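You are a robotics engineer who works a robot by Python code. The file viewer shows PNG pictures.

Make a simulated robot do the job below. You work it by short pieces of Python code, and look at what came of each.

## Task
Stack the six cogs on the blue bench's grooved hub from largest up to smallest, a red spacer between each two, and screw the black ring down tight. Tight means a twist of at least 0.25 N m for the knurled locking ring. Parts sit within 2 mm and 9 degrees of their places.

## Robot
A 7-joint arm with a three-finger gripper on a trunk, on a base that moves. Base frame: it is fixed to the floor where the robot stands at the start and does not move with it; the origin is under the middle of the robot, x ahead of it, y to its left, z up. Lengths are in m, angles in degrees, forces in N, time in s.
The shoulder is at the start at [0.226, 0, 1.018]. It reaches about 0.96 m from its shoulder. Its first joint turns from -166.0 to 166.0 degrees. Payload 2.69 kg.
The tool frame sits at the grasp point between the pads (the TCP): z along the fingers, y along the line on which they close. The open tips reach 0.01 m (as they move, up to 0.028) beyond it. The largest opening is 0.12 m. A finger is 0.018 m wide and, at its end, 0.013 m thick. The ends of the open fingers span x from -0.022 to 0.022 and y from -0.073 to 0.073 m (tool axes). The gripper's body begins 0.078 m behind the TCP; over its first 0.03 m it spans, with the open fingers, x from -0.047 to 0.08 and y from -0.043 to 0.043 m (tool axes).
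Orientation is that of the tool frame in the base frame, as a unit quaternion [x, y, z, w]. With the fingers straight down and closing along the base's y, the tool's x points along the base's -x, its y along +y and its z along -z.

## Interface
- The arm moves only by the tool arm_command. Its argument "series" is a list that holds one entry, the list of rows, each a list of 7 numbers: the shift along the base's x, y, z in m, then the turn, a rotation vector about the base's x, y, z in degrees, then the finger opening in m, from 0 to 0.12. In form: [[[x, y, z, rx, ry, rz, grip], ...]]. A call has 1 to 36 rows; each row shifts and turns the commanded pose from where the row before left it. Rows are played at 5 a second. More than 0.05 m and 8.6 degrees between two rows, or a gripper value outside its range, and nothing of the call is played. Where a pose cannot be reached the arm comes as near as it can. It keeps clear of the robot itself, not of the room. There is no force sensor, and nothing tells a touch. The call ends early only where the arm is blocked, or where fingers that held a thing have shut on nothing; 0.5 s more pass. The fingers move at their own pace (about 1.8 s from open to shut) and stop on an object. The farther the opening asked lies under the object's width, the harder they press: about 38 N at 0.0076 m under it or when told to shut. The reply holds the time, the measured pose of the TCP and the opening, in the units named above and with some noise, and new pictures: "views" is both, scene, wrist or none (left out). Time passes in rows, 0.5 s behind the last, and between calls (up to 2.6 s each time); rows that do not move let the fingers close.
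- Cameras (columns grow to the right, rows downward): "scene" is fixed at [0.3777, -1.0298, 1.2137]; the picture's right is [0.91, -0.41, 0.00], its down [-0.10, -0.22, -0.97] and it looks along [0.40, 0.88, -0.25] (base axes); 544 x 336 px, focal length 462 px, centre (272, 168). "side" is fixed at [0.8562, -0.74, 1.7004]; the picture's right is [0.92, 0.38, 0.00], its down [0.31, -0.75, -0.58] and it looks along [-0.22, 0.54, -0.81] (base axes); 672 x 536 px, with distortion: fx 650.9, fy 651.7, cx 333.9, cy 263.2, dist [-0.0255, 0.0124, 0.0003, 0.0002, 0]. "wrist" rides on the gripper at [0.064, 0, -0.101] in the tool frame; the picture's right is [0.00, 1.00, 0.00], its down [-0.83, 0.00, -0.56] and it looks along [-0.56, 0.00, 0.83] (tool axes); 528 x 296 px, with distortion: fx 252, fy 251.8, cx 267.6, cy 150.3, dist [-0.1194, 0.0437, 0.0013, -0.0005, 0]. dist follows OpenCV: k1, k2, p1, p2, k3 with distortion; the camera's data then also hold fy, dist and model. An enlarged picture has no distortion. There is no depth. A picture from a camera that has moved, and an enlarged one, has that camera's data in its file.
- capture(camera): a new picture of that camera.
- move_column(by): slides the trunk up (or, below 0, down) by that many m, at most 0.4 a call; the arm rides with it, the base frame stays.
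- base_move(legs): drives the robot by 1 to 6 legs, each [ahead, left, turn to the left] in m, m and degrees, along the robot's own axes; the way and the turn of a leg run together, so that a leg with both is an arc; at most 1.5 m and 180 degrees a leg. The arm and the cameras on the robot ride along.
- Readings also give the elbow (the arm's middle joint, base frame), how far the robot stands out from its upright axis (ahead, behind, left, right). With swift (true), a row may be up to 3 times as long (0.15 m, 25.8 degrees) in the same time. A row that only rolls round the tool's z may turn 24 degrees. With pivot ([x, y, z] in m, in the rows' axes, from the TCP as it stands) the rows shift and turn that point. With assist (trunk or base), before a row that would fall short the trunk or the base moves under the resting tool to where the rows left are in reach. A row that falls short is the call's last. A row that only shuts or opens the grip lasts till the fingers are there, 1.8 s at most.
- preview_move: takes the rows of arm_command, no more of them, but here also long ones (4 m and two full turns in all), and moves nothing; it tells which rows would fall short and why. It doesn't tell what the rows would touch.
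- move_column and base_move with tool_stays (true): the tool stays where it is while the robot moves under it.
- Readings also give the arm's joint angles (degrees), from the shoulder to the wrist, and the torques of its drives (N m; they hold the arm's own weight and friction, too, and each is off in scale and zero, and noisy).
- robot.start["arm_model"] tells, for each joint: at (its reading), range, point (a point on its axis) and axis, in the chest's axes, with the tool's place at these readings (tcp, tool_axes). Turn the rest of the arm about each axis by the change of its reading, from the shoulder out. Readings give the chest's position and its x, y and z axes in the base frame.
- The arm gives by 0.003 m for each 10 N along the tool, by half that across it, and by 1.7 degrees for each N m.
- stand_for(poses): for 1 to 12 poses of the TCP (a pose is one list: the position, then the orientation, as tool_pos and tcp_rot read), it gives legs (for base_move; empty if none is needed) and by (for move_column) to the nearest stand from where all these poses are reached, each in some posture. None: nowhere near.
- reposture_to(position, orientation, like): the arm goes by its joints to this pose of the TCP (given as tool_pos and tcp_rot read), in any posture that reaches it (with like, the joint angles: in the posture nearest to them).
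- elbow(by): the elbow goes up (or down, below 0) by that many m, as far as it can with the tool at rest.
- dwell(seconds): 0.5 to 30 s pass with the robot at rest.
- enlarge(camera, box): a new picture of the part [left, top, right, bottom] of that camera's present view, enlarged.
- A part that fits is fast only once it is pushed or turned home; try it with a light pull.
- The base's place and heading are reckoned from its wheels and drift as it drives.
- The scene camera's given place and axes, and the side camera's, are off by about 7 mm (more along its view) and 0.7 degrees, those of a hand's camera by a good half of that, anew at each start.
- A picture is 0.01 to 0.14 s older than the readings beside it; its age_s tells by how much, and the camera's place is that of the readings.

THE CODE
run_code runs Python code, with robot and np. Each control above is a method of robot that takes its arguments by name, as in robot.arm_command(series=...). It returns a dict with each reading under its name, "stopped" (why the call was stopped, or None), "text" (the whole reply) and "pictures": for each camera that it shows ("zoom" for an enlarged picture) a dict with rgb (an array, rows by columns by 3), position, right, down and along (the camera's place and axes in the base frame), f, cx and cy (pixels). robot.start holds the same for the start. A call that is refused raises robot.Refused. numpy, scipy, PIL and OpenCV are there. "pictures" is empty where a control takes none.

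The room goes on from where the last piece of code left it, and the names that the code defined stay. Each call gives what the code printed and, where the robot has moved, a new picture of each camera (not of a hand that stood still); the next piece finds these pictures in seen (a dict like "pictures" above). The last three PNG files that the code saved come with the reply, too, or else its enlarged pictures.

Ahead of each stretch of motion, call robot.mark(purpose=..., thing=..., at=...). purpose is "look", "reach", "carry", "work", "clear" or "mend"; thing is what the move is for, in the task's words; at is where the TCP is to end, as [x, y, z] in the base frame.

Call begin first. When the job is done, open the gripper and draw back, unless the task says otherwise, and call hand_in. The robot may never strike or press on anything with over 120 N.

Request:
begin()

```text
The code runs in /workdir/runs/start0.
clock: 0.0
tool_pos: [0.3576, -0.2869, 1.082]
tcp_rot: [-0.001, 1.0, 0.0, 0.0]
gripper_width: 0.1197
joint angles: [-9.0, 120.8, 55.0, 117.4, 45.9, 101.7, 57.0]
joint torques: [-0.7, 10.47, -6.81, -5.06, 0.08, -0.09, 0.06]
elbow: [0.5251, 0.015, 1.2214]
trunk travel left (down, up): [-0.595, 0.018]
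robot x, y, heading: [0.0015, -0.0006, 0.1]
stands out: [0.605, 0.306, 0.306, 0.369]
chest position: [0.1264, -0.0016, 1.0192]
chest axes: [[1.0, 0.0, 0.0], [0.0, 1.0, 0.0], [0.0, 0.0, 1.0]]
at 0 s; pictures: scene, wrist, side
```

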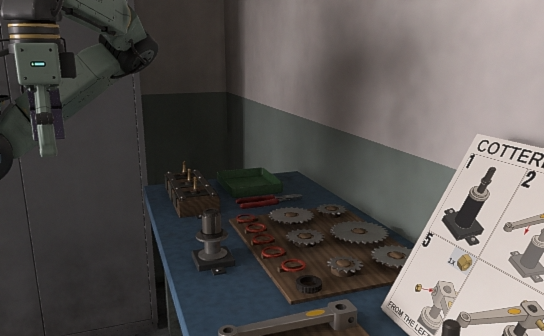

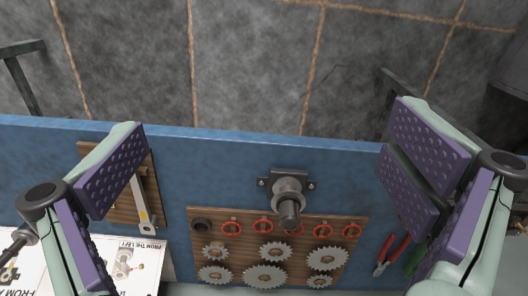

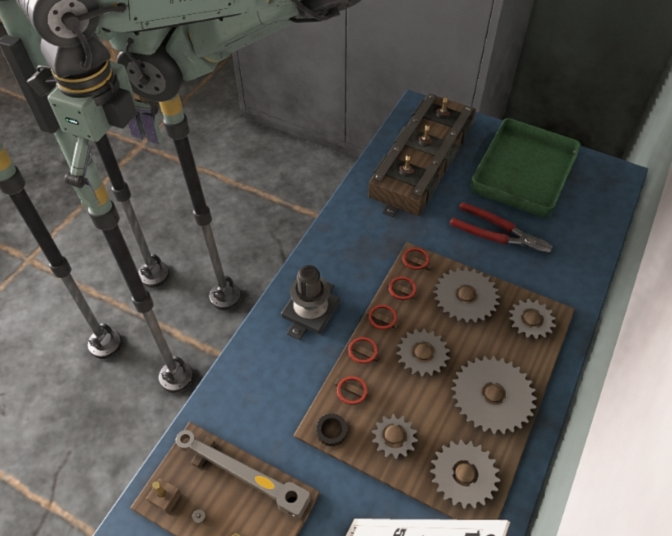

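```python
import json
print({k:v for k,v in robot.start.items() if k!='pictures'})
for k,p in robot.start['pictures'].items():
    print(k,{a:b for a,b in p.items() if a!='rgb'})
from PIL import Image
def save(p,name):
    Image.fromarray(p['rgb'] if isinstance(p,dict) else p).save(name)
r=robot.enlarge(camera='side',box=[260,245,360,345]); z=r['pictures']['zoom']; print({a:b for a,b in z.items() if a!='rgb'}, z['rgb'].shape); save(z,'a.png')
r=robot.enlarge(camera='scene',box=[170,195,260,285]); save(r['pictures']['zoom'],'b.png')
r=robot.enlarge(camera='side',box=[290,230,590,530]); save(r['pictures']['zoom'],'c.png')
```

```text
{'stopped': None, 'text': 'clock: 0.0\ntool_pos: [0.3576, -0.2869, 1.082]\ntcp_rot: [-0.001, 1.0, 0.0, 0.0]\ngripper_width: 0.1197\njoint angles: [-9.0, 120.8, 55.0, 117.4, 45.9, 101.7, 57.0]\njoint torques: [-0.7, 10.47, -6.81, -5.06, 0.08, -0.09, 0.06]\nelbow: [0.5251, 0.015, 1.2214]\ntrunk travel left (down, up): [-0.595, 0.018]\nrobot x, y, heading: [0.0015, -0.0006, 0.1]\nstands out: [0.605, 0.306, 0.306, 0.369]\nchest position: [0.1264, -0.0016, 1.0192]\nchest axes: [[1.0, 0.0, 0.0], [0.0, 1.0, 0.0], [0.0, 0.0, 1.0]]', 'clock': 0.0, 'tool_pos': [0.3576, -0.2869, 1.082], 'tcp_rot': [-0.001, 1.0, 0.0, 0.0], 'gripper_width': 0.1197, 'joint angles': [-9.0, 120.8, 55.0, 117.4, 45.9, 101.7, 57.0], 'joint torques': [-0.7, 10.47, -6.81, -5.06, 0.08, -0.09, 0.06], 'elbow': [0.5251, 0.015, 1.2214], 'trunk travel left (down, up)': [-0.595, 0.018], 'robot x, y, heading': [0.0015, -0.0006, 0.1], 'stands out': [0.605, 0.306, 0.306, 0.369], 'chest position': [0.1264, -0.0016, 1.0192], 'chest axes': [[1.0, 0.0, 0.0], [0.0, 1.0, 0.0], [0.0, 0.0, 1.0]], 'arm_model': {'at': [-8.98, 120.76, 54.96, 117.36, 45.92, 101.71, 56.96], 'range': [[-164.0, 164.0], [-66.0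, 124.0], [-147.0, 147.0], [2.0, 147.0], [-164.0, 164.0], [-115.0, 115.0], [-172.0, 172.0]], 'point': [[0.1, 0.0, 0.1], [0.1, 0.0, 0.0], [0.1917, 0.0145, 0.0552], [0.3998, 0.0182, 0.2015], [0.3623, -0.086, 0.249], [0.2315, -0.2869, 0.2987], [0.2315, -0.2869, 0.2287]], 'axis': [[0.0, 0.0, -1.0], [0.1562, -0.9877, 0.0], [0.8488, 0.1342, 0.5114], [0.5032, -0.5018, -0.7036], [-0.5341, -0.8206, 0.2032], [0.8381, -0.5455, -0.0002], [-0.0002, -0.0001, -1.0]], 'slides': [False, False, False, False, False, False, False], 'tcp': [0.2315, -0.2869, 0.0633], 'tool_axes': [[-1.0, 0.0003, 0.0002], [0.0003, 1.0, -0.0001], [-0.0002, -0.0001, -1.0]]}}
scene {'position': array([ 0.3777, -1.0298,  1.2137]), 'right': array([ 0.9112, -0.412 ,  0.    ]), 'down': array([-0.101 , -0.2235, -0.9695]), 'along': array([ 0.3994,  0.8834, -0.2453]), 'f': 461.6, 'cx': 272.0, 'cy': 168.0, 'age_s': 0.027}
wrist {'position': array([ 0.2914, -0.2856,  1.183 ]), 'right': array([-4.e-03,  1.e+00,  3.e-04]), 'down': array([0.8316, 0.0032, 0.5555]), 'along': array([ 0.5555,  0.0026, -0.8316]), 'f': 252.0, 'cx': 267.6, 'cy': 150.3, 'fy': 251.8, 'dist': array([-0.1194,  0.0437,  0.0013, -0.0005,  0.    ]), 'model': 'radial', 'age_s': 0.041}
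side {'position': array([ 0.8562, -0.74  ,  1.7004]), 'right': array([0.9233, 0.3841, 0.    ]), 'down': array([ 0.3117, -0.7491, -0.5846]), 'along': array([-0.2246,  0.5397, -0.8113]), 'f': 650.9, 'cx': 333.9, 'cy': 263.2, 'fy': 651.7, 'dist': array([-0.0255,  0.0124,  0.0003,  0.0002,  0.    ]), 'model': 'radial', 'age_s': 0.024}
{'position': array([ 0.8562, -0.74  ,  1.7004]), 'right': array([0.9233, 0.3841, 0.    ]), 'down': array([ 0.3117, -0.7491, -0.5846]), 'along': array([-0.2246,  0.5397, -0.8113]), 'f': 3503.0, 'cx': 464.8, 'cy': 97.7, 'age_s': 0.024} (538, 672, 3)
at 0 s; pictures: a.png, b.png, c.png
```

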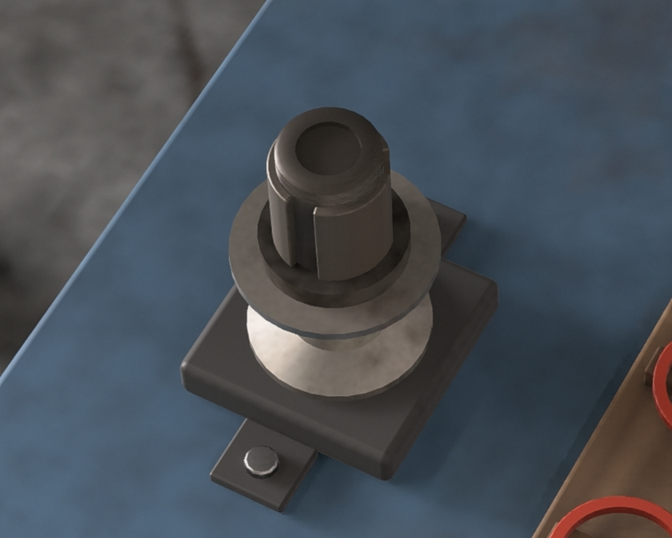

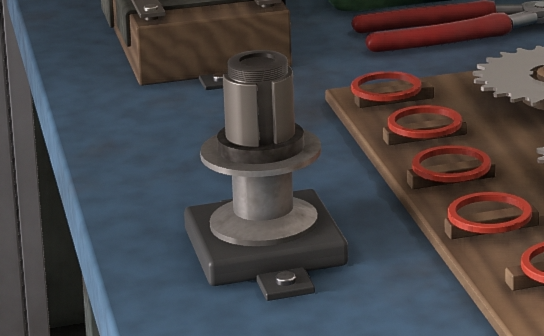

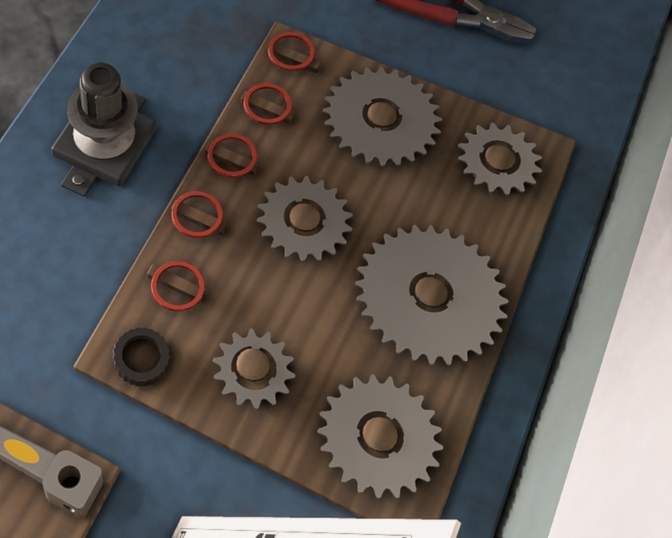

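```python
def zoom(cam,cx,cy,w,h=None,name=None):
    if h is None: h=w*{'side':536/672,'scene':336/544,'wrist':296/528}[cam]
    r=robot.enlarge(camera=cam,box=[cx-w/2,cy-h/2,cx+w/2,cy+h/2]); z=r['pictures']['zoom']
    if name: save(z,name)
    return z
cpx={'A':(494,394),'B':(467,294),'C':(465,473),'D':(423,352),'E':(533,318),'F':(395,436)}
Z={}
for k,(x,y) in cpx.items():
    Z[k]=zoom('side',x,y,112)
save(np.vstack([np.hstack([Z['A']['rgb'],Z['B']['rgb']])]),'a.png')
save(np.vstack([np.hstack([Z['C']['rgb'],Z['D']['rgb']])]),'b.png')
save(np.vstack([np.hstack([Z['E']['rgb'],Z['F']['rgb']])]),'c.png')
```

```text
at 0 s; pictures: a.png, b.png, c.png
```

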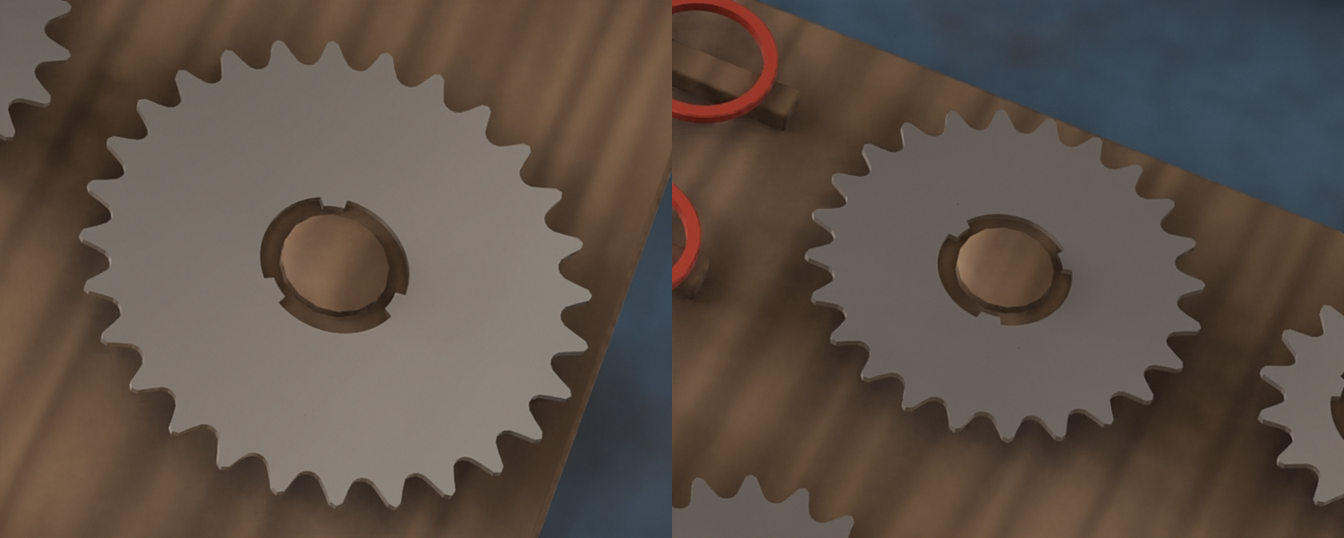

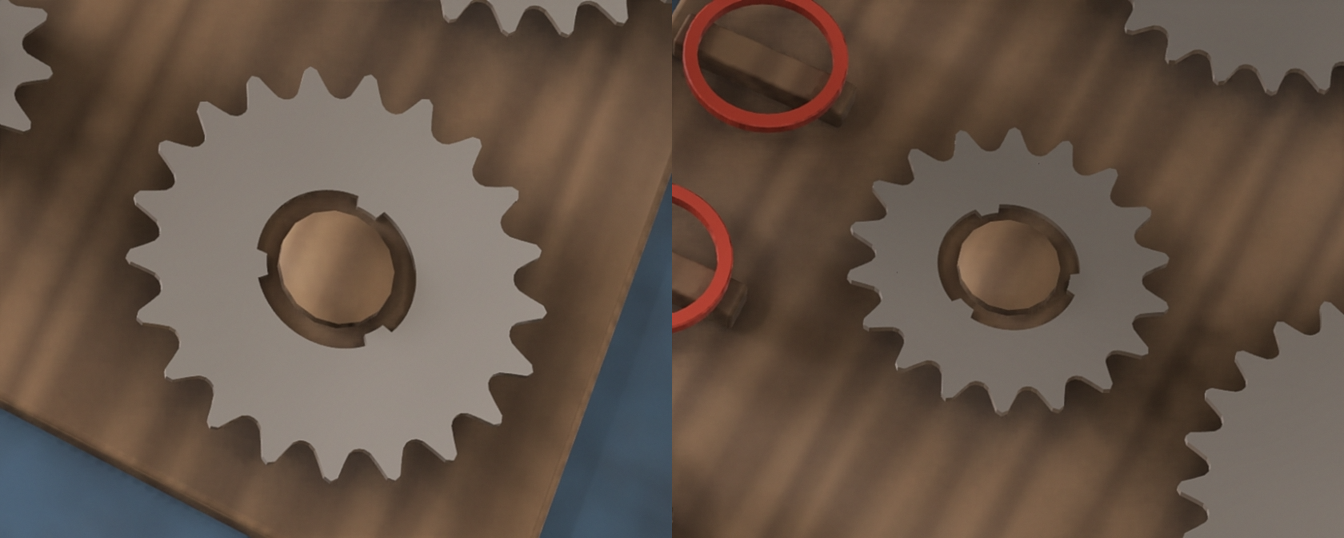

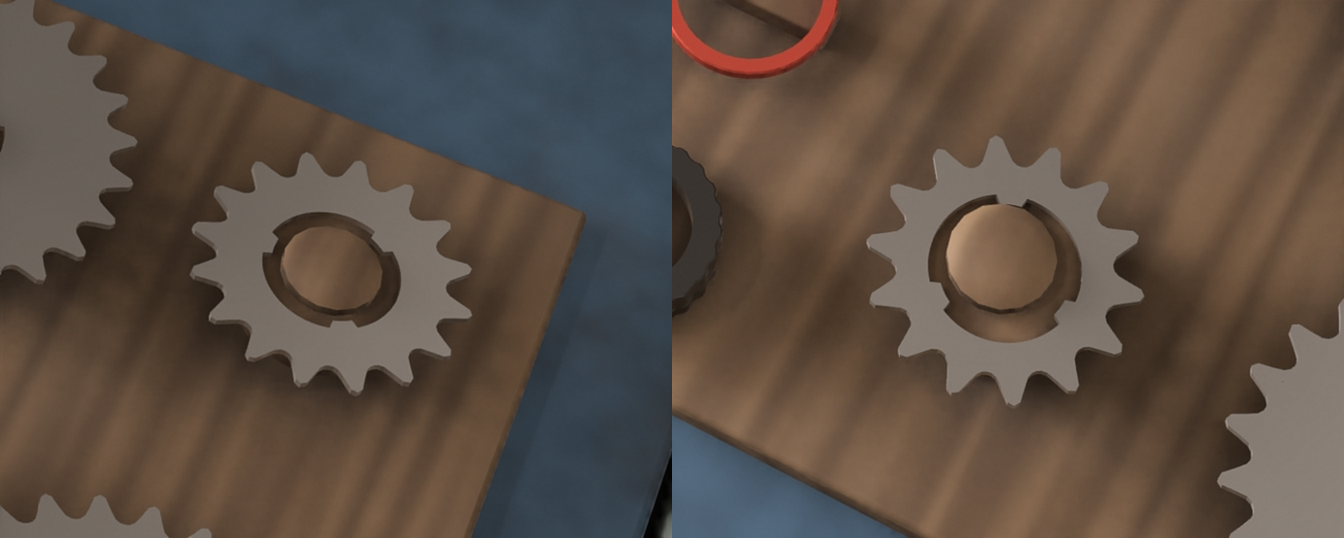

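```python
S1=zoom('scene',212,240,91); S2=zoom('scene',325,275,91); S3=zoom('scene',365,240,91); S4=zoom('scene',285,235,91)
save(np.vstack([np.hstack([S1['rgb'],S2['rgb']]),np.hstack([S3['rgb'],S4['rgb']])]),'a.png')
W1=zoom('wrist',287,202,110); W2=zoom('wrist',220,235,88); W3=zoom('wrist',275,250,200);W4=zoom('wrist',310,245,88)
save(np.vstack([np.hstack([W1['rgb'],W2['rgb']]),np.hstack([W3['rgb'],W4['rgb']])]),'b.png')
Zr=zoom('side',342,410,112);Zs=zoom('side',398,288,112)
save(np.hstack([Zr['rgb'],Zs['rgb']]),'c.png')
```

```text
Traceback (most recent call last):
  File "code3", line 3, in <module>
    W1=zoom('wrist',287,202,110); W2=zoom('wrist',220,235,88); W3=zoom('wrist',275,250,200);W4=zoom('wrist',310,245,88)
                                                                  ~~~~^^^^^^^^^^^^^^^^^^^^^
  File "code2", line 3, in zoom
    r=robot.enlarge(camera=cam,box=[cx-w/2,cy-h/2,cx+w/2,cy+h/2]); z=r['pictures']['zoom']
Refused: 306.06060606060606 is not a number from 0 to 296
at 0 s; pictures: a.png
```

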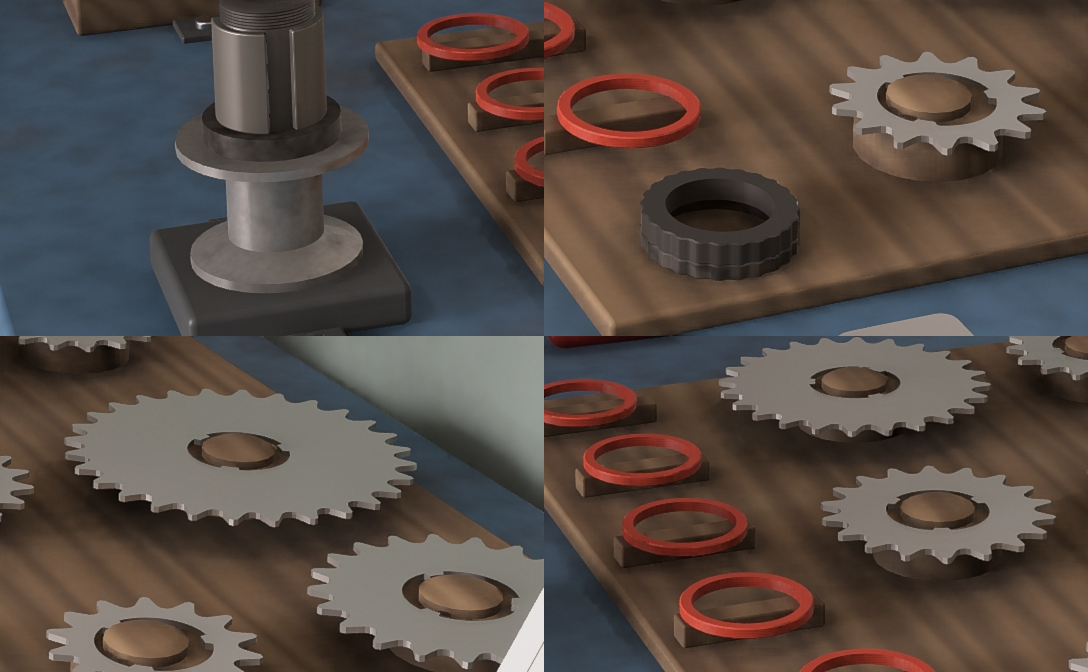

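```python
SZ={'side':(672,536),'scene':(544,336),'wrist':(528,296)}
def zoom(cam,cx,cy,w,h=None,name=None):
    W,H=SZ[cam]
    if h is None: h=w*H/W
    cx=min(max(cx,w/2),W-w/2); cy=min(max(cy,h/2),H-h/2)
    r=robot.enlarge(camera=cam,box=[float(max(0,cx-w/2)),float(max(0,cy-h/2)),float(min(W,cx+w/2)),float(min(H,cy+h/2))]); z=r['pictures']['zoom']
    if name: save(z,name)
    return z
W1=zoom('wrist',287,202,110); W2=zoom('wrist',220,235,88); W3=zoom('wrist',275,250,200);W4=zoom('wrist',310,245,88)
save(np.vstack([np.hstack([W1['rgb'],W2['rgb']]),np.hstack([W3['rgb'],W4['rgb']])]),'b.png')
Zr=zoom('side',342,410,112);Zs=zoom('side',398,288,112)
save(np.hstack([Zr['rgb'],Zs['rgb']]),'c.png')
G1=zoom('scene',60,110,200);G2=zoom('side',110,130,200)
save(np.hstack([np.pad(G1['rgb'],((0,538-336),(0,0),(0,0))),G2['rgb']]),'a.png')
```

```text
at 0 s; pictures: b.png, c.png, a.png
```

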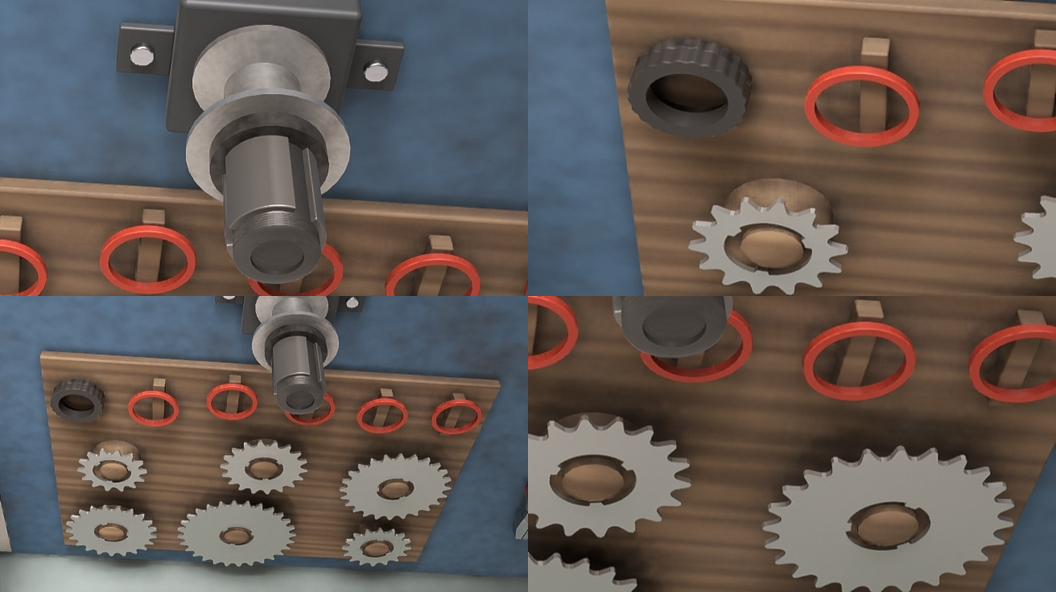

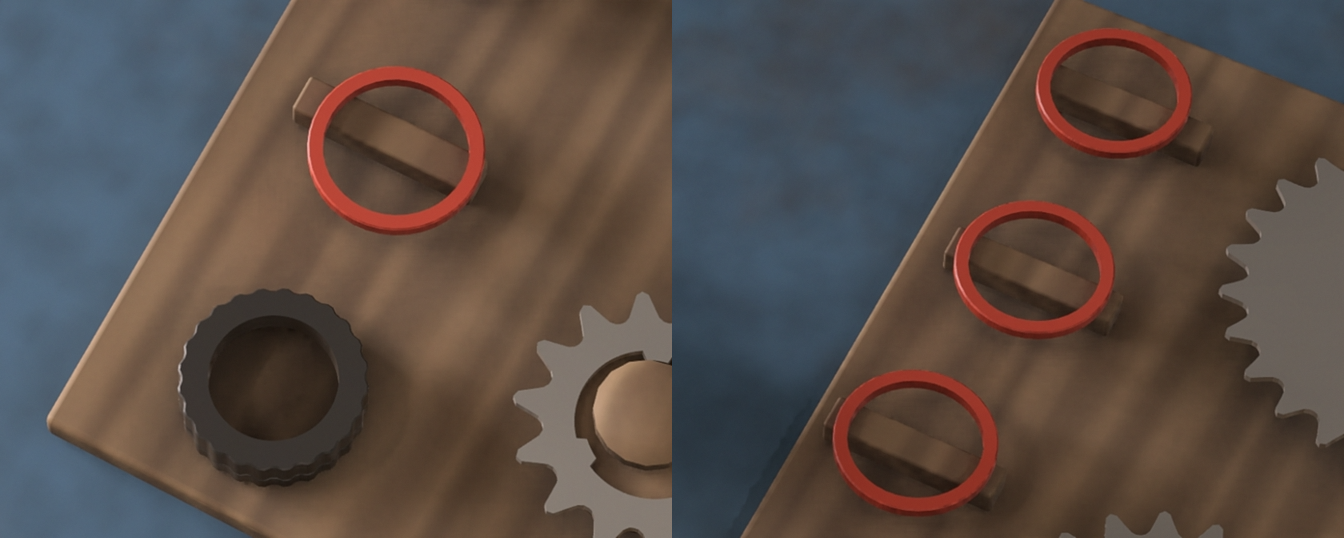

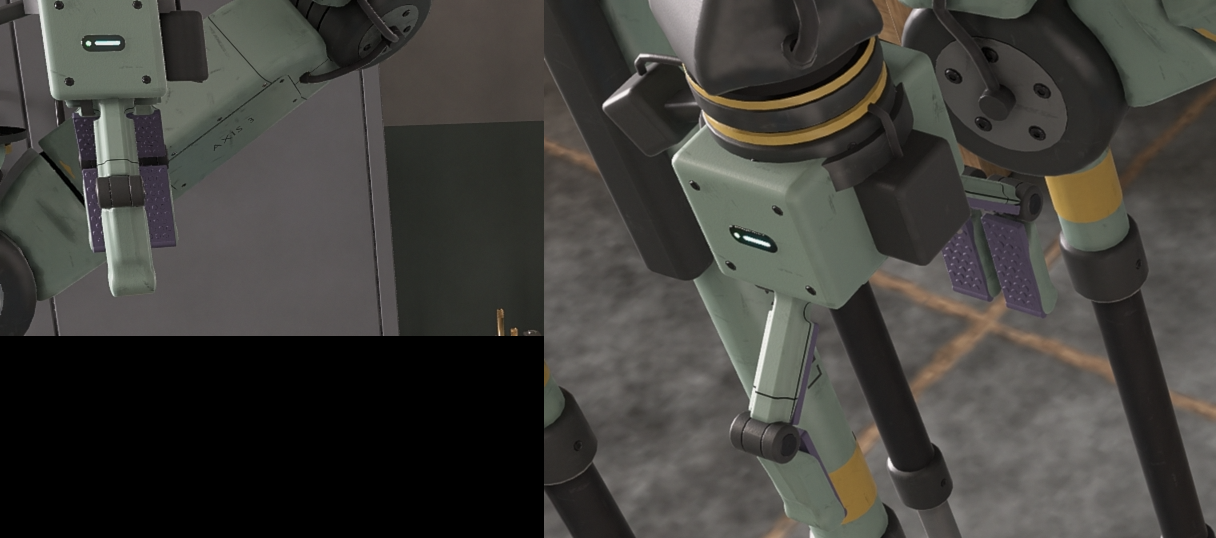

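```python
import cv2
from scipy.spatial.transform import Rotation as Rot
from scipy.optimize import least_squares
def camR(p): 
    M=np.array([p['right'],p['down'],p['along']],float).T
    u,s,vt=np.linalg.svd(M); return u@vt
def ray(p,px):
    px=np.atleast_2d(np.array(px,float))
    if 'dist' in p:
        K=np.array([[p['f'],0,p['cx']],[0,p.get('fy',p['f']),p['cy']],[0,0,1]])
        n=cv2.undistortPoints(px.reshape(-1,1,2),K,np.array(p['dist'])).reshape(-1,2)
    else: n=(px-[p['cx'],p['cy']])/p['f']
    d=np.c_[n,np.ones(len(n))]@camR(p).T
    return d/np.linalg.norm(d,axis=1,keepdims=True)
def proj(p,X):
    X=np.atleast_2d(X); c=(X-p['position'])@camR(p); n=c[:,:2]/c[:,2:]
    if 'dist' in p:
        k1,k2,p1,p2,k3=p['dist']; x,y=n.T; r2=x*x+y*y; s=1+k1*r2+k2*r2**2+k3*r2**3
        n=np.c_[x*s+2*p1*x*y+p2*(r2+2*x*x), y*s+p1*(r2+2*y*y)+2*p2*x*y]
    return n*[p['f'],p.get('fy',p['f'])]+[p['cx'],p['cy']]
def onz(p,px,z):
    d=ray(p,px); o=np.array(p['position']); return o+d*((z-o[2])/d[:,2:])
def tri(obs):
    A=np.zeros((3,3));b=np.zeros(3)
    for p,px in obs:
        d=ray(p,px)[0];M=np.eye(3)-np.outer(d,d);A+=M;b+=M@p['position']
    X=np.linalg.solve(A,b)
    res=[np.linalg.norm(np.cross(X-p['position'],ray(p,px)[0])) for p,px in obs]
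    return X.round(4),np.round(res,4)
P0=robot.start['pictures']
Zh=robot.enlarge(camera='side',box=[260,245,360,345])['pictures']['zoom']
Sh=robot.enlarge(camera='scene',box=[170,195,260,285])['pictures']['zoom']
print('hubtop',tri([(Zh,(328,149)),(Sh,(256,60)),(W1,(277,249))]))
print('F peg',tri([(Z['F'],(1001-672,257)),(S2,(929-544,94)),(W2,(772-528,249))]))
print('D peg',tri([(Z['D'],(1008-672,265)),(S4,(937-544,507-336)),(W4,(593-528,484-296))]))
print('B peg',tri([(Z['B'],(1005-672,266)),(S4,(854-544,379-336)),(W4,(890-528,526-296))]))
print('A peg',tri([(Z['A'],(334,262)),(S3,(239,447-336)),(W3,(236,537-296))]))
print('ring',tri([(Zr,(273,378)),(S2,(720-544,203)),(W2,(688-528,97))]))
print('sp1',tri([(Zr,(397,148)),(S2,(629-544,107)),(W2,(862-528,109))]))
```

```text
hubtop (array([ 0.6089, -0.2486,  0.9221]), array([0.0048, 0.0055, 0.0031]))
F peg (array([ 0.8029, -0.4018,  0.847 ]), array([0.0042, 0.0053, 0.0037]))
D peg (array([ 0.7997, -0.2655,  0.8474]), array([0.0049, 0.0056, 0.0032]))
B peg (array([ 0.8307, -0.1412,  0.8467]), array([0.0054, 0.0065, 0.0039]))
A peg (array([ 0.9131, -0.2908,  0.8478]), array([0.0044, 0.0063, 0.0046]))
ring (array([ 0.7198, -0.4245,  0.8404]), array([0.0042, 0.0055, 0.0041]))
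sp1 (array([ 0.7249, -0.3604,  0.8406]), array([0.0043, 0.0051, 0.0033]))
at 0 s; pictures: 025_zoom.png, 026_zoom.png
```

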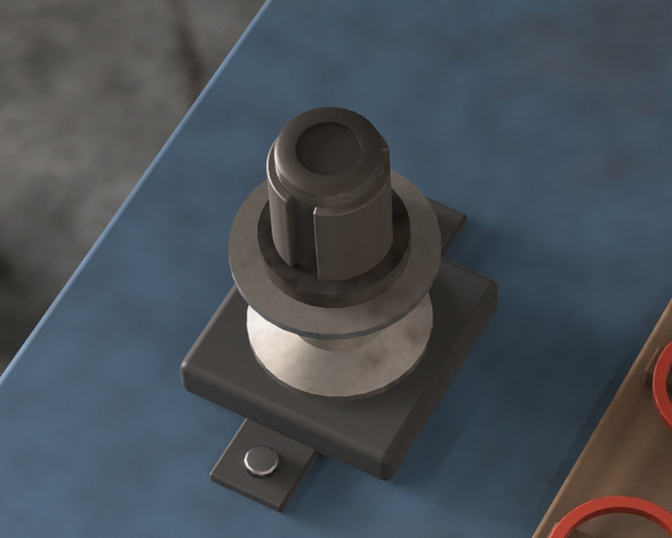

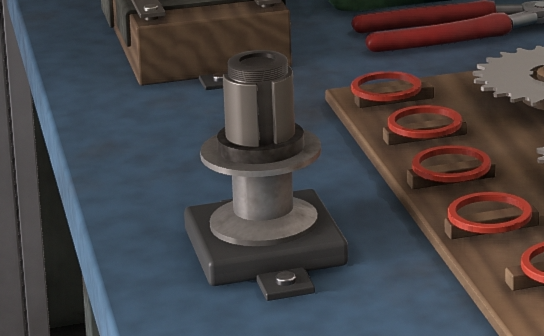

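```python
from scipy.ndimage import map_coordinates, gaussian_filter
def samp(p,X,sig=0):
    uv=proj(p,X.reshape(-1,3)); im=p['rgb'].astype(float)
    if sig: im=gaussian_filter(im,(sig,sig,0))
    o=np.stack([map_coordinates(im[...,c],[uv[:,1]-PXO,uv[:,0]-PXO],order=1,cval=0) for c in range(3)],-1)
    return o.reshape(X.shape[:-1]+(3,))
PXO=0.5
def ortho(p,c,half,n=500):
    # picture: right = -y, up = +x
    s=np.linspace(half,-half,n); X=np.zeros((n,n,3)); X[...,0]=c[0]+s[:,None]; X[...,1]=c[1]+s[None,:]; X[...,2]=c[2]
    return samp(p,X).clip(0,255).astype(np.uint8)
ims=[];C0={}
cz={'A':(335,267),'B':(333,269),'C':(337,269),'D':(337,267),'E':(332,269),'F':(333,269)}
for k in 'ABCDEF':
    c=onz(Z[k],cz[k],0.845)[0]; C0[k]=c; print(k,c.round(4))
    ims.append(ortho(Z[k],c,0.0625,500))
save(np.vstack([np.hstack(ims[:3]),np.hstack(ims[3:])]),'a.png')
print({a:b for a,b in Z['A'].items() if a!='rgb'})
print({a:b for a,b in W1.items() if a!='rgb'})
```

```text
A [ 0.9166 -0.2943  0.845 ]
B [ 0.8344 -0.146   0.845 ]
C [ 0.9102 -0.4189  0.845 ]
D [ 0.8031 -0.2689  0.845 ]
E [ 0.9397 -0.1497  0.845 ]
F [ 0.8071 -0.4069  0.845 ]
{'position': array([ 0.8562, -0.74  ,  1.7004]), 'right': array([0.9233, 0.3841, 0.    ]), 'down': array([ 0.3117, -0.7491, -0.5846]), 'along': array([-0.2246,  0.5397, -0.8113]), 'f': 3878.8, 'cx': -620.9, 'cy': -512.0, 'age_s': 0.024}
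{'position': array([ 0.2914, -0.2856,  1.183 ]), 'right': array([-4.e-03,  1.e+00,  3.e-04]), 'down': array([0.8316, 0.0032, 0.5555]), 'along': array([ 0.5555,  0.0026, -0.8316]), 'f': 1177.1, 'cx': 170.5, 'cy': -98.0, 'age_s': 0.041}
at 0 s; pictures: a.png
```

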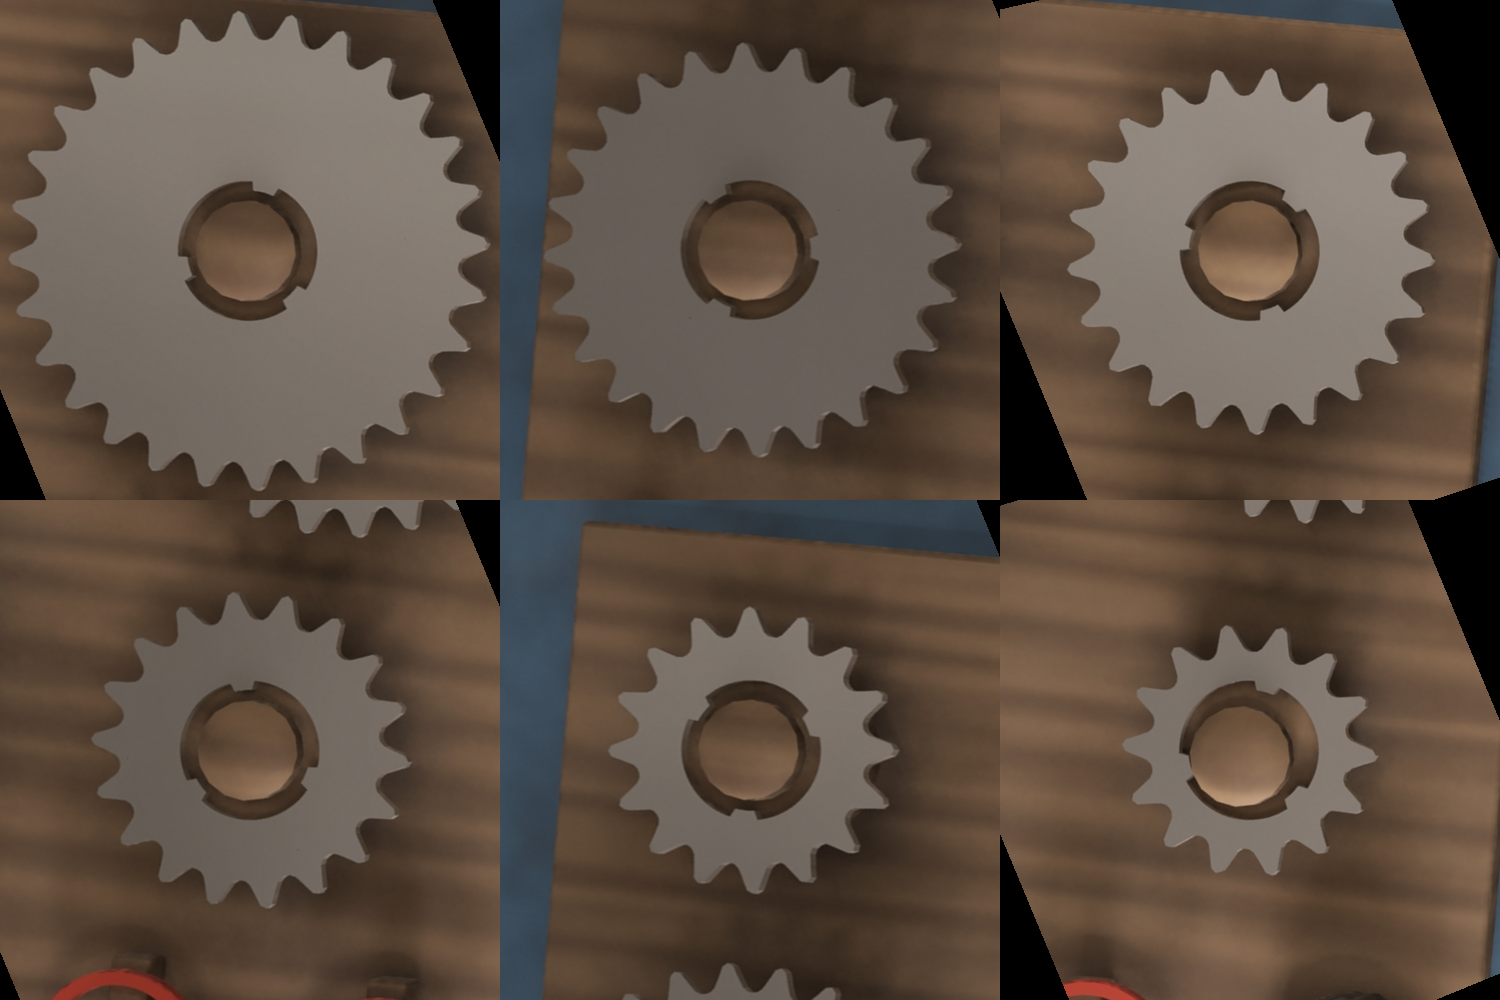

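```python
for i in range(5):
    r=robot.capture(camera='wrist'); p=r['pictures']['wrist']
    print({k:v for k,v in r.items() if k not in('pictures',)} if i==0 else '', p['position'],p['right'],p['along'])
def Rdown(yaw): return Rot.from_euler('z',yaw,degrees=True)*Rot.from_quat([0,1,0,0])
poses=[list(map(float,C0[k]+[0,0,0.01]))+list(map(float,Rdown(0).as_quat())) for k in 'ABCDEF']+[[0.609,-0.249,0.97,0,1,0,0],[0.609,-0.249,0.89,0,1,0,0]]
print(robot.stand_for(poses=poses))
for k in 'ACE':
    d=C0[k]+[0,0,0.01]-np.array(robot.start['tool_pos'])
    print(k,robot.preview_move(series=[[[*map(float,d),0,0,0,0.12]]])['text'])
```

```text
{'stopped': None, 'text': 'taken', 'taken': ''} [ 0.2914 -0.2856  1.183 ] [-4.e-03  1.e+00  3.e-04] [ 0.5555  0.0026 -0.8316]
 [ 0.2914 -0.2856  1.183 ] [-4.e-03  1.e+00  3.e-04] [ 0.5555  0.0026 -0.8316]
 [ 0.2914 -0.2856  1.183 ] [-4.e-03  1.e+00  3.e-04] [ 0.5555  0.0026 -0.8316]
 [ 0.2914 -0.2856  1.183 ] [-4.e-03  1.e+00  3.e-04] [ 0.5555  0.0026 -0.8316]
 [ 0.2914 -0.2856  1.183 ] [-4.e-03  1.e+00  3.e-04] [ 0.5555  0.0026 -0.8316]
{'stopped': None, 'text': 'legs: [[0.15, -0.15, 0.0]]\nby: 0.0', 'legs': [[0.15, -0.15, 0.0]], 'by': 0.0, 'pictures': {}}
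A would fall short: row 1 (row 1: the arm is stretched; short by 0.038 m and 0.0 degrees; no clear posture reaches the last pose from here; it does with the base 0.1 m ahead and 0.0 to the left; it does with the tool turned by [0.0, -30.0, 0.0] degrees about the base axes; with assist the robot looks for a place from which the rows are in reach)
C would fall short: row 1 (row 1: the arm is stretched; short by 0.1 m and 0.0 degrees; no clear posture reaches the last pose from here; it does with the base 0.2 m ahead and 0.0 to the left; with assist the robot looks for a place from which the rows are in reach)
E would fall short: row 1 (row 1: the arm is stretched; short by 0.012 m and 0.0 degrees; no clear posture reaches the last pose from here; it does with the base 0.1 m ahead and 0.0 to the left; it does with the tool turned by [0.0, -15.0, 0.0] degrees about the base axes; with assist the robot looks for a place from which the rows are in reach)
at 0 s; pictures: scene, wrist, side
```

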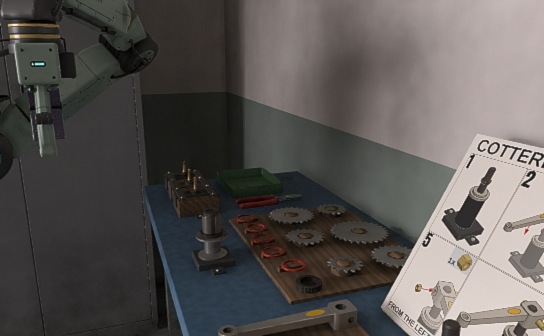

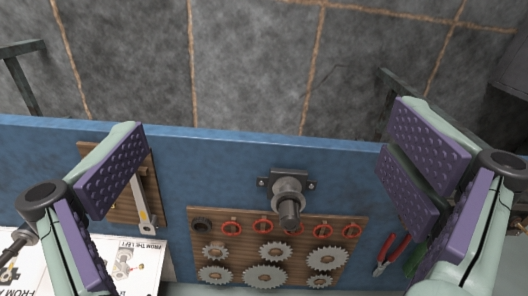

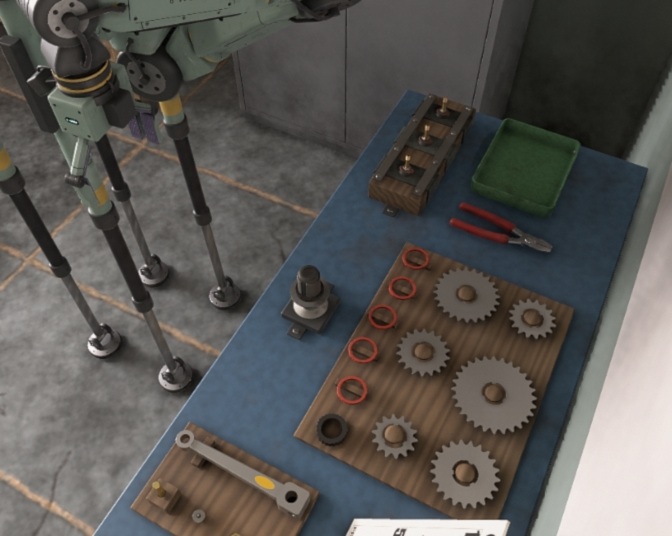

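```python
print('bench corner',tri([(P0['side'],(408,90)),(P0['scene'],(144,187))]))
print('bolt',tri([(Zh,(261,460)),(Sh,(286,275)),(W1,(141,56))]))
print('board corner',tri([(Zr,(49,420)),(S2,(612-544,333))]))
print('edge',onz(P0['side'],[(408,90),(250,313),(95,533)],0.815))
print('wall edge',onz(P0['side'],[(647,168),(540,533)],0.815))
print('feet',onz(P0['side'],[(175,375),(225,295),(103,343),(152,272)],0.02))
print('poster top',tri([(P0['side'],(508,521)),(P0['scene'],(477,134))]))
hub0=onz(Zh,(328,149),0.921)[0];print(hub0)
ims=[ortho(Zh,hub0+[0,0,dz],0.025,500) for dz in (0,-0.008,-0.042)]
hw=onz(W1,(277,249),0.921)[0];print(hw)
W1b=zoom('wrist',289,208,88)
ims2=[ortho(W1b,hw+[0,0,dz],0.025,500) for dz in (0,-0.008,-0.042)]
save(np.vstack([np.hstack(ims),np.hstack(ims2)]),'a.png')
Zh2=zoom('side',309,285,60);Sh2=zoom('scene',210,226,66)
def gam(im,g=0.6): return (255*(im/255.)**g).astype(np.uint8)
save(gam(cv2.resize(Zh2['rgb'],None,fx=1.6,fy=1.6,interpolation=cv2.INTER_CUBIC)),'b.png')
save(gam(cv2.resize(Sh2['rgb'],None,fx=2.2,fy=2.2,interpolation=cv2.INTER_CUBIC)),'c.png')
```

```text
bench corner (array([0.5779, 0.3181, 0.8202]), array([0.0071, 0.0071]))
bolt (array([ 0.606 , -0.2961,  0.8282]), array([0.0049, 0.0051, 0.003 ]))
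board corner (array([ 0.6748, -0.4513,  0.8303]), array([0.0031, 0.0031]))
edge [[ 0.58304108  0.31753853  0.815     ]
 [ 0.52539873 -0.29222897  0.815     ]
 [ 0.49033929 -0.66810041  0.815     ]]
wall edge [[ 1.07125232  0.27992405  0.815     ]
 [ 1.02336989 -0.44600356  0.815     ]]
feet [[ 0.12475044 -0.15584606  0.02      ]
 [ 0.12800703  0.1380051   0.02      ]
 [-0.12366908 -0.14829485  0.02      ]
 [-0.1261637   0.12568159  0.02      ]]
poster top (array([ 0.9402, -0.5368,  1.0931]), array([0.0029, 0.0029]))
[ 0.61278269 -0.25161562  0.921     ]
[ 0.60536926 -0.24873888  0.921     ]
at 0 s; pictures: a.png, b.png, c.png
```

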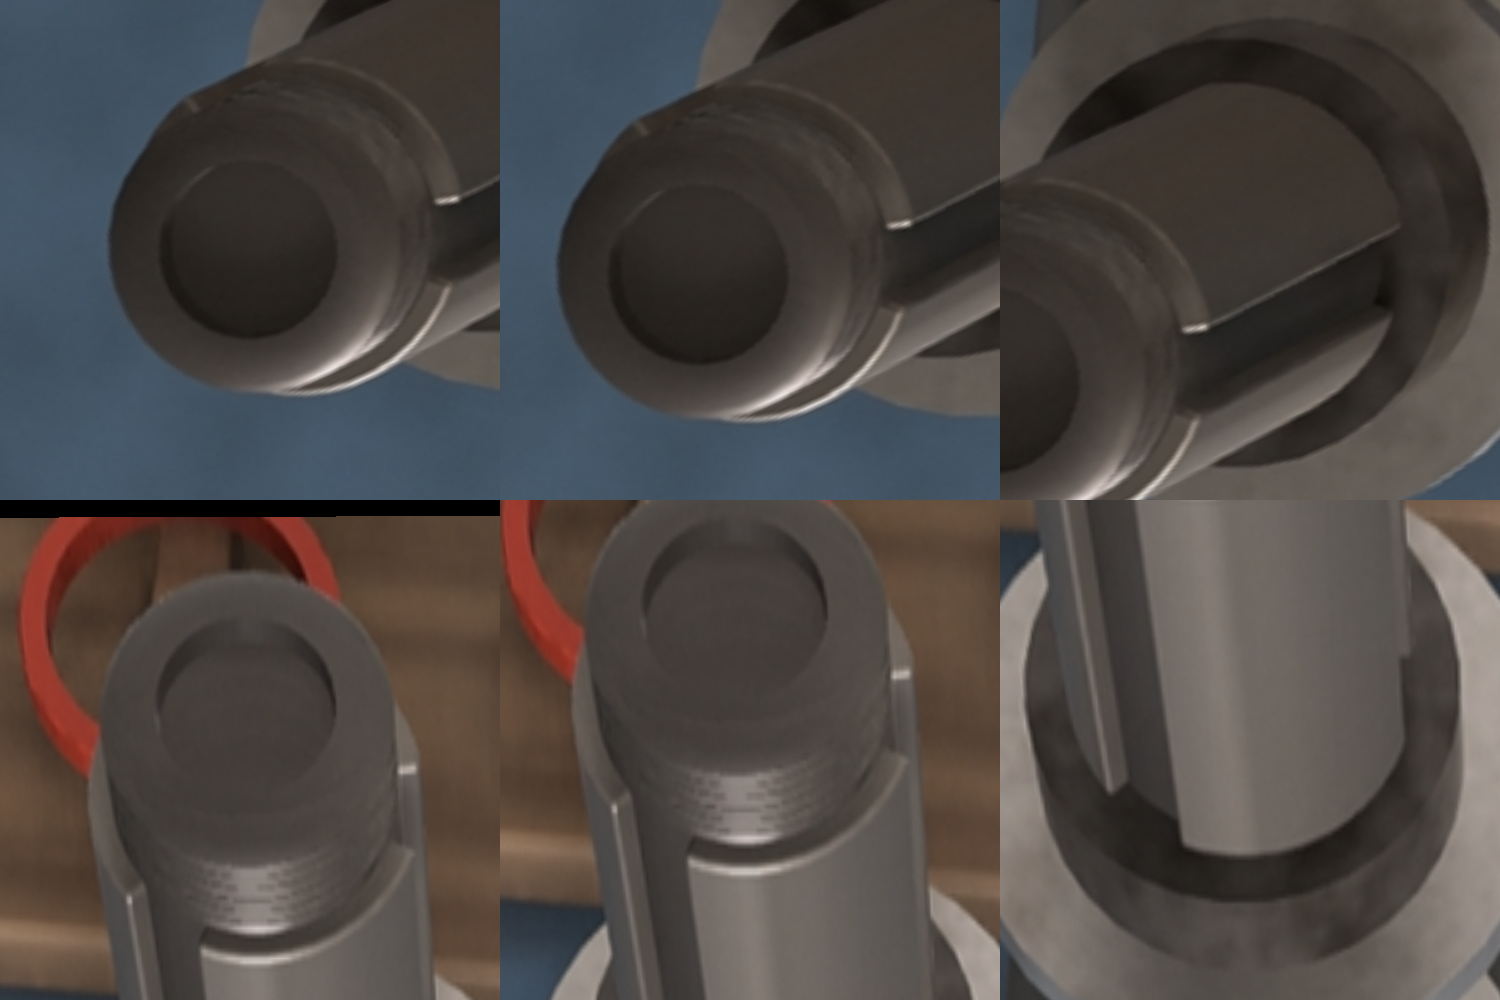

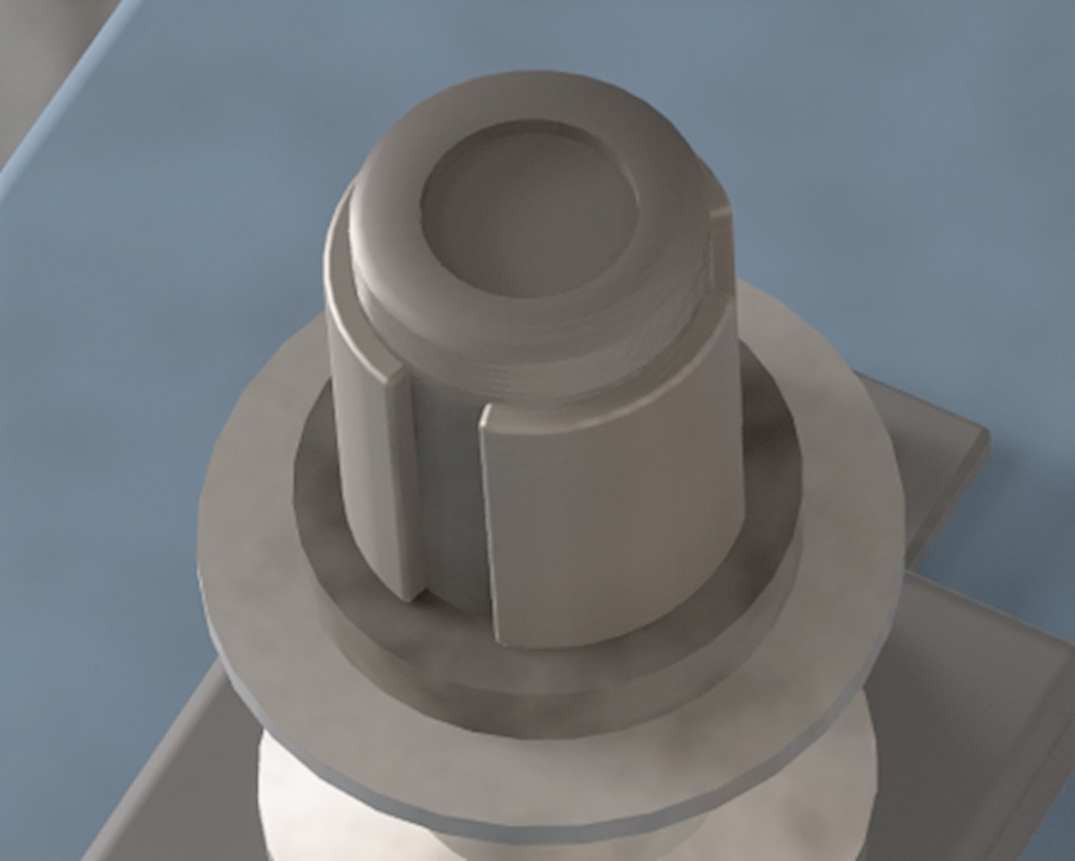

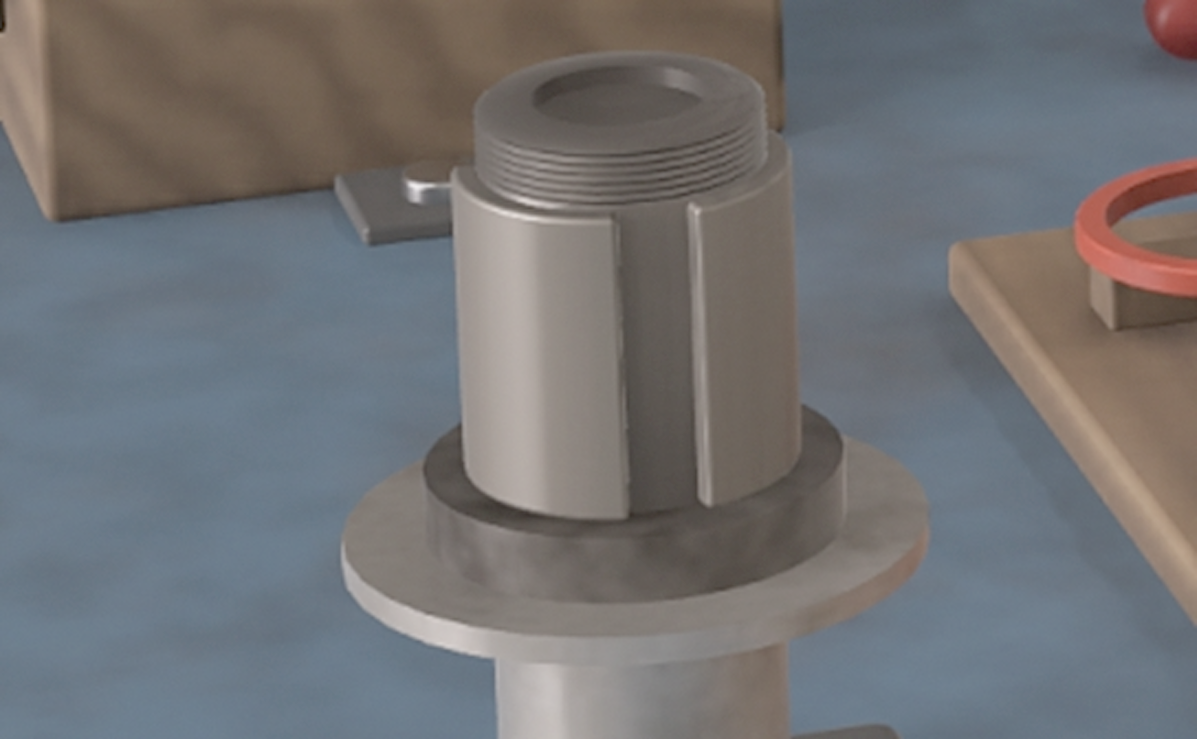

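```python
ims=[]
for k,R in (('A',0.0595),('C',0.0455),('F',0.0315)):
    c=C0[k]; d=np.array([-0.1,1,0]);d/=np.linalg.norm(d)
    ims.append(ortho(Z[k],c+d*(R-0.006),0.0125,500))
ims2=[ortho(Z[k],C0[k],0.02,500) for k in 'ACF']
save(gam(np.vstack([np.hstack(ims),np.hstack(ims2)]),0.8),'a.png')
```

```text
at 0 s; pictures: a.png
```

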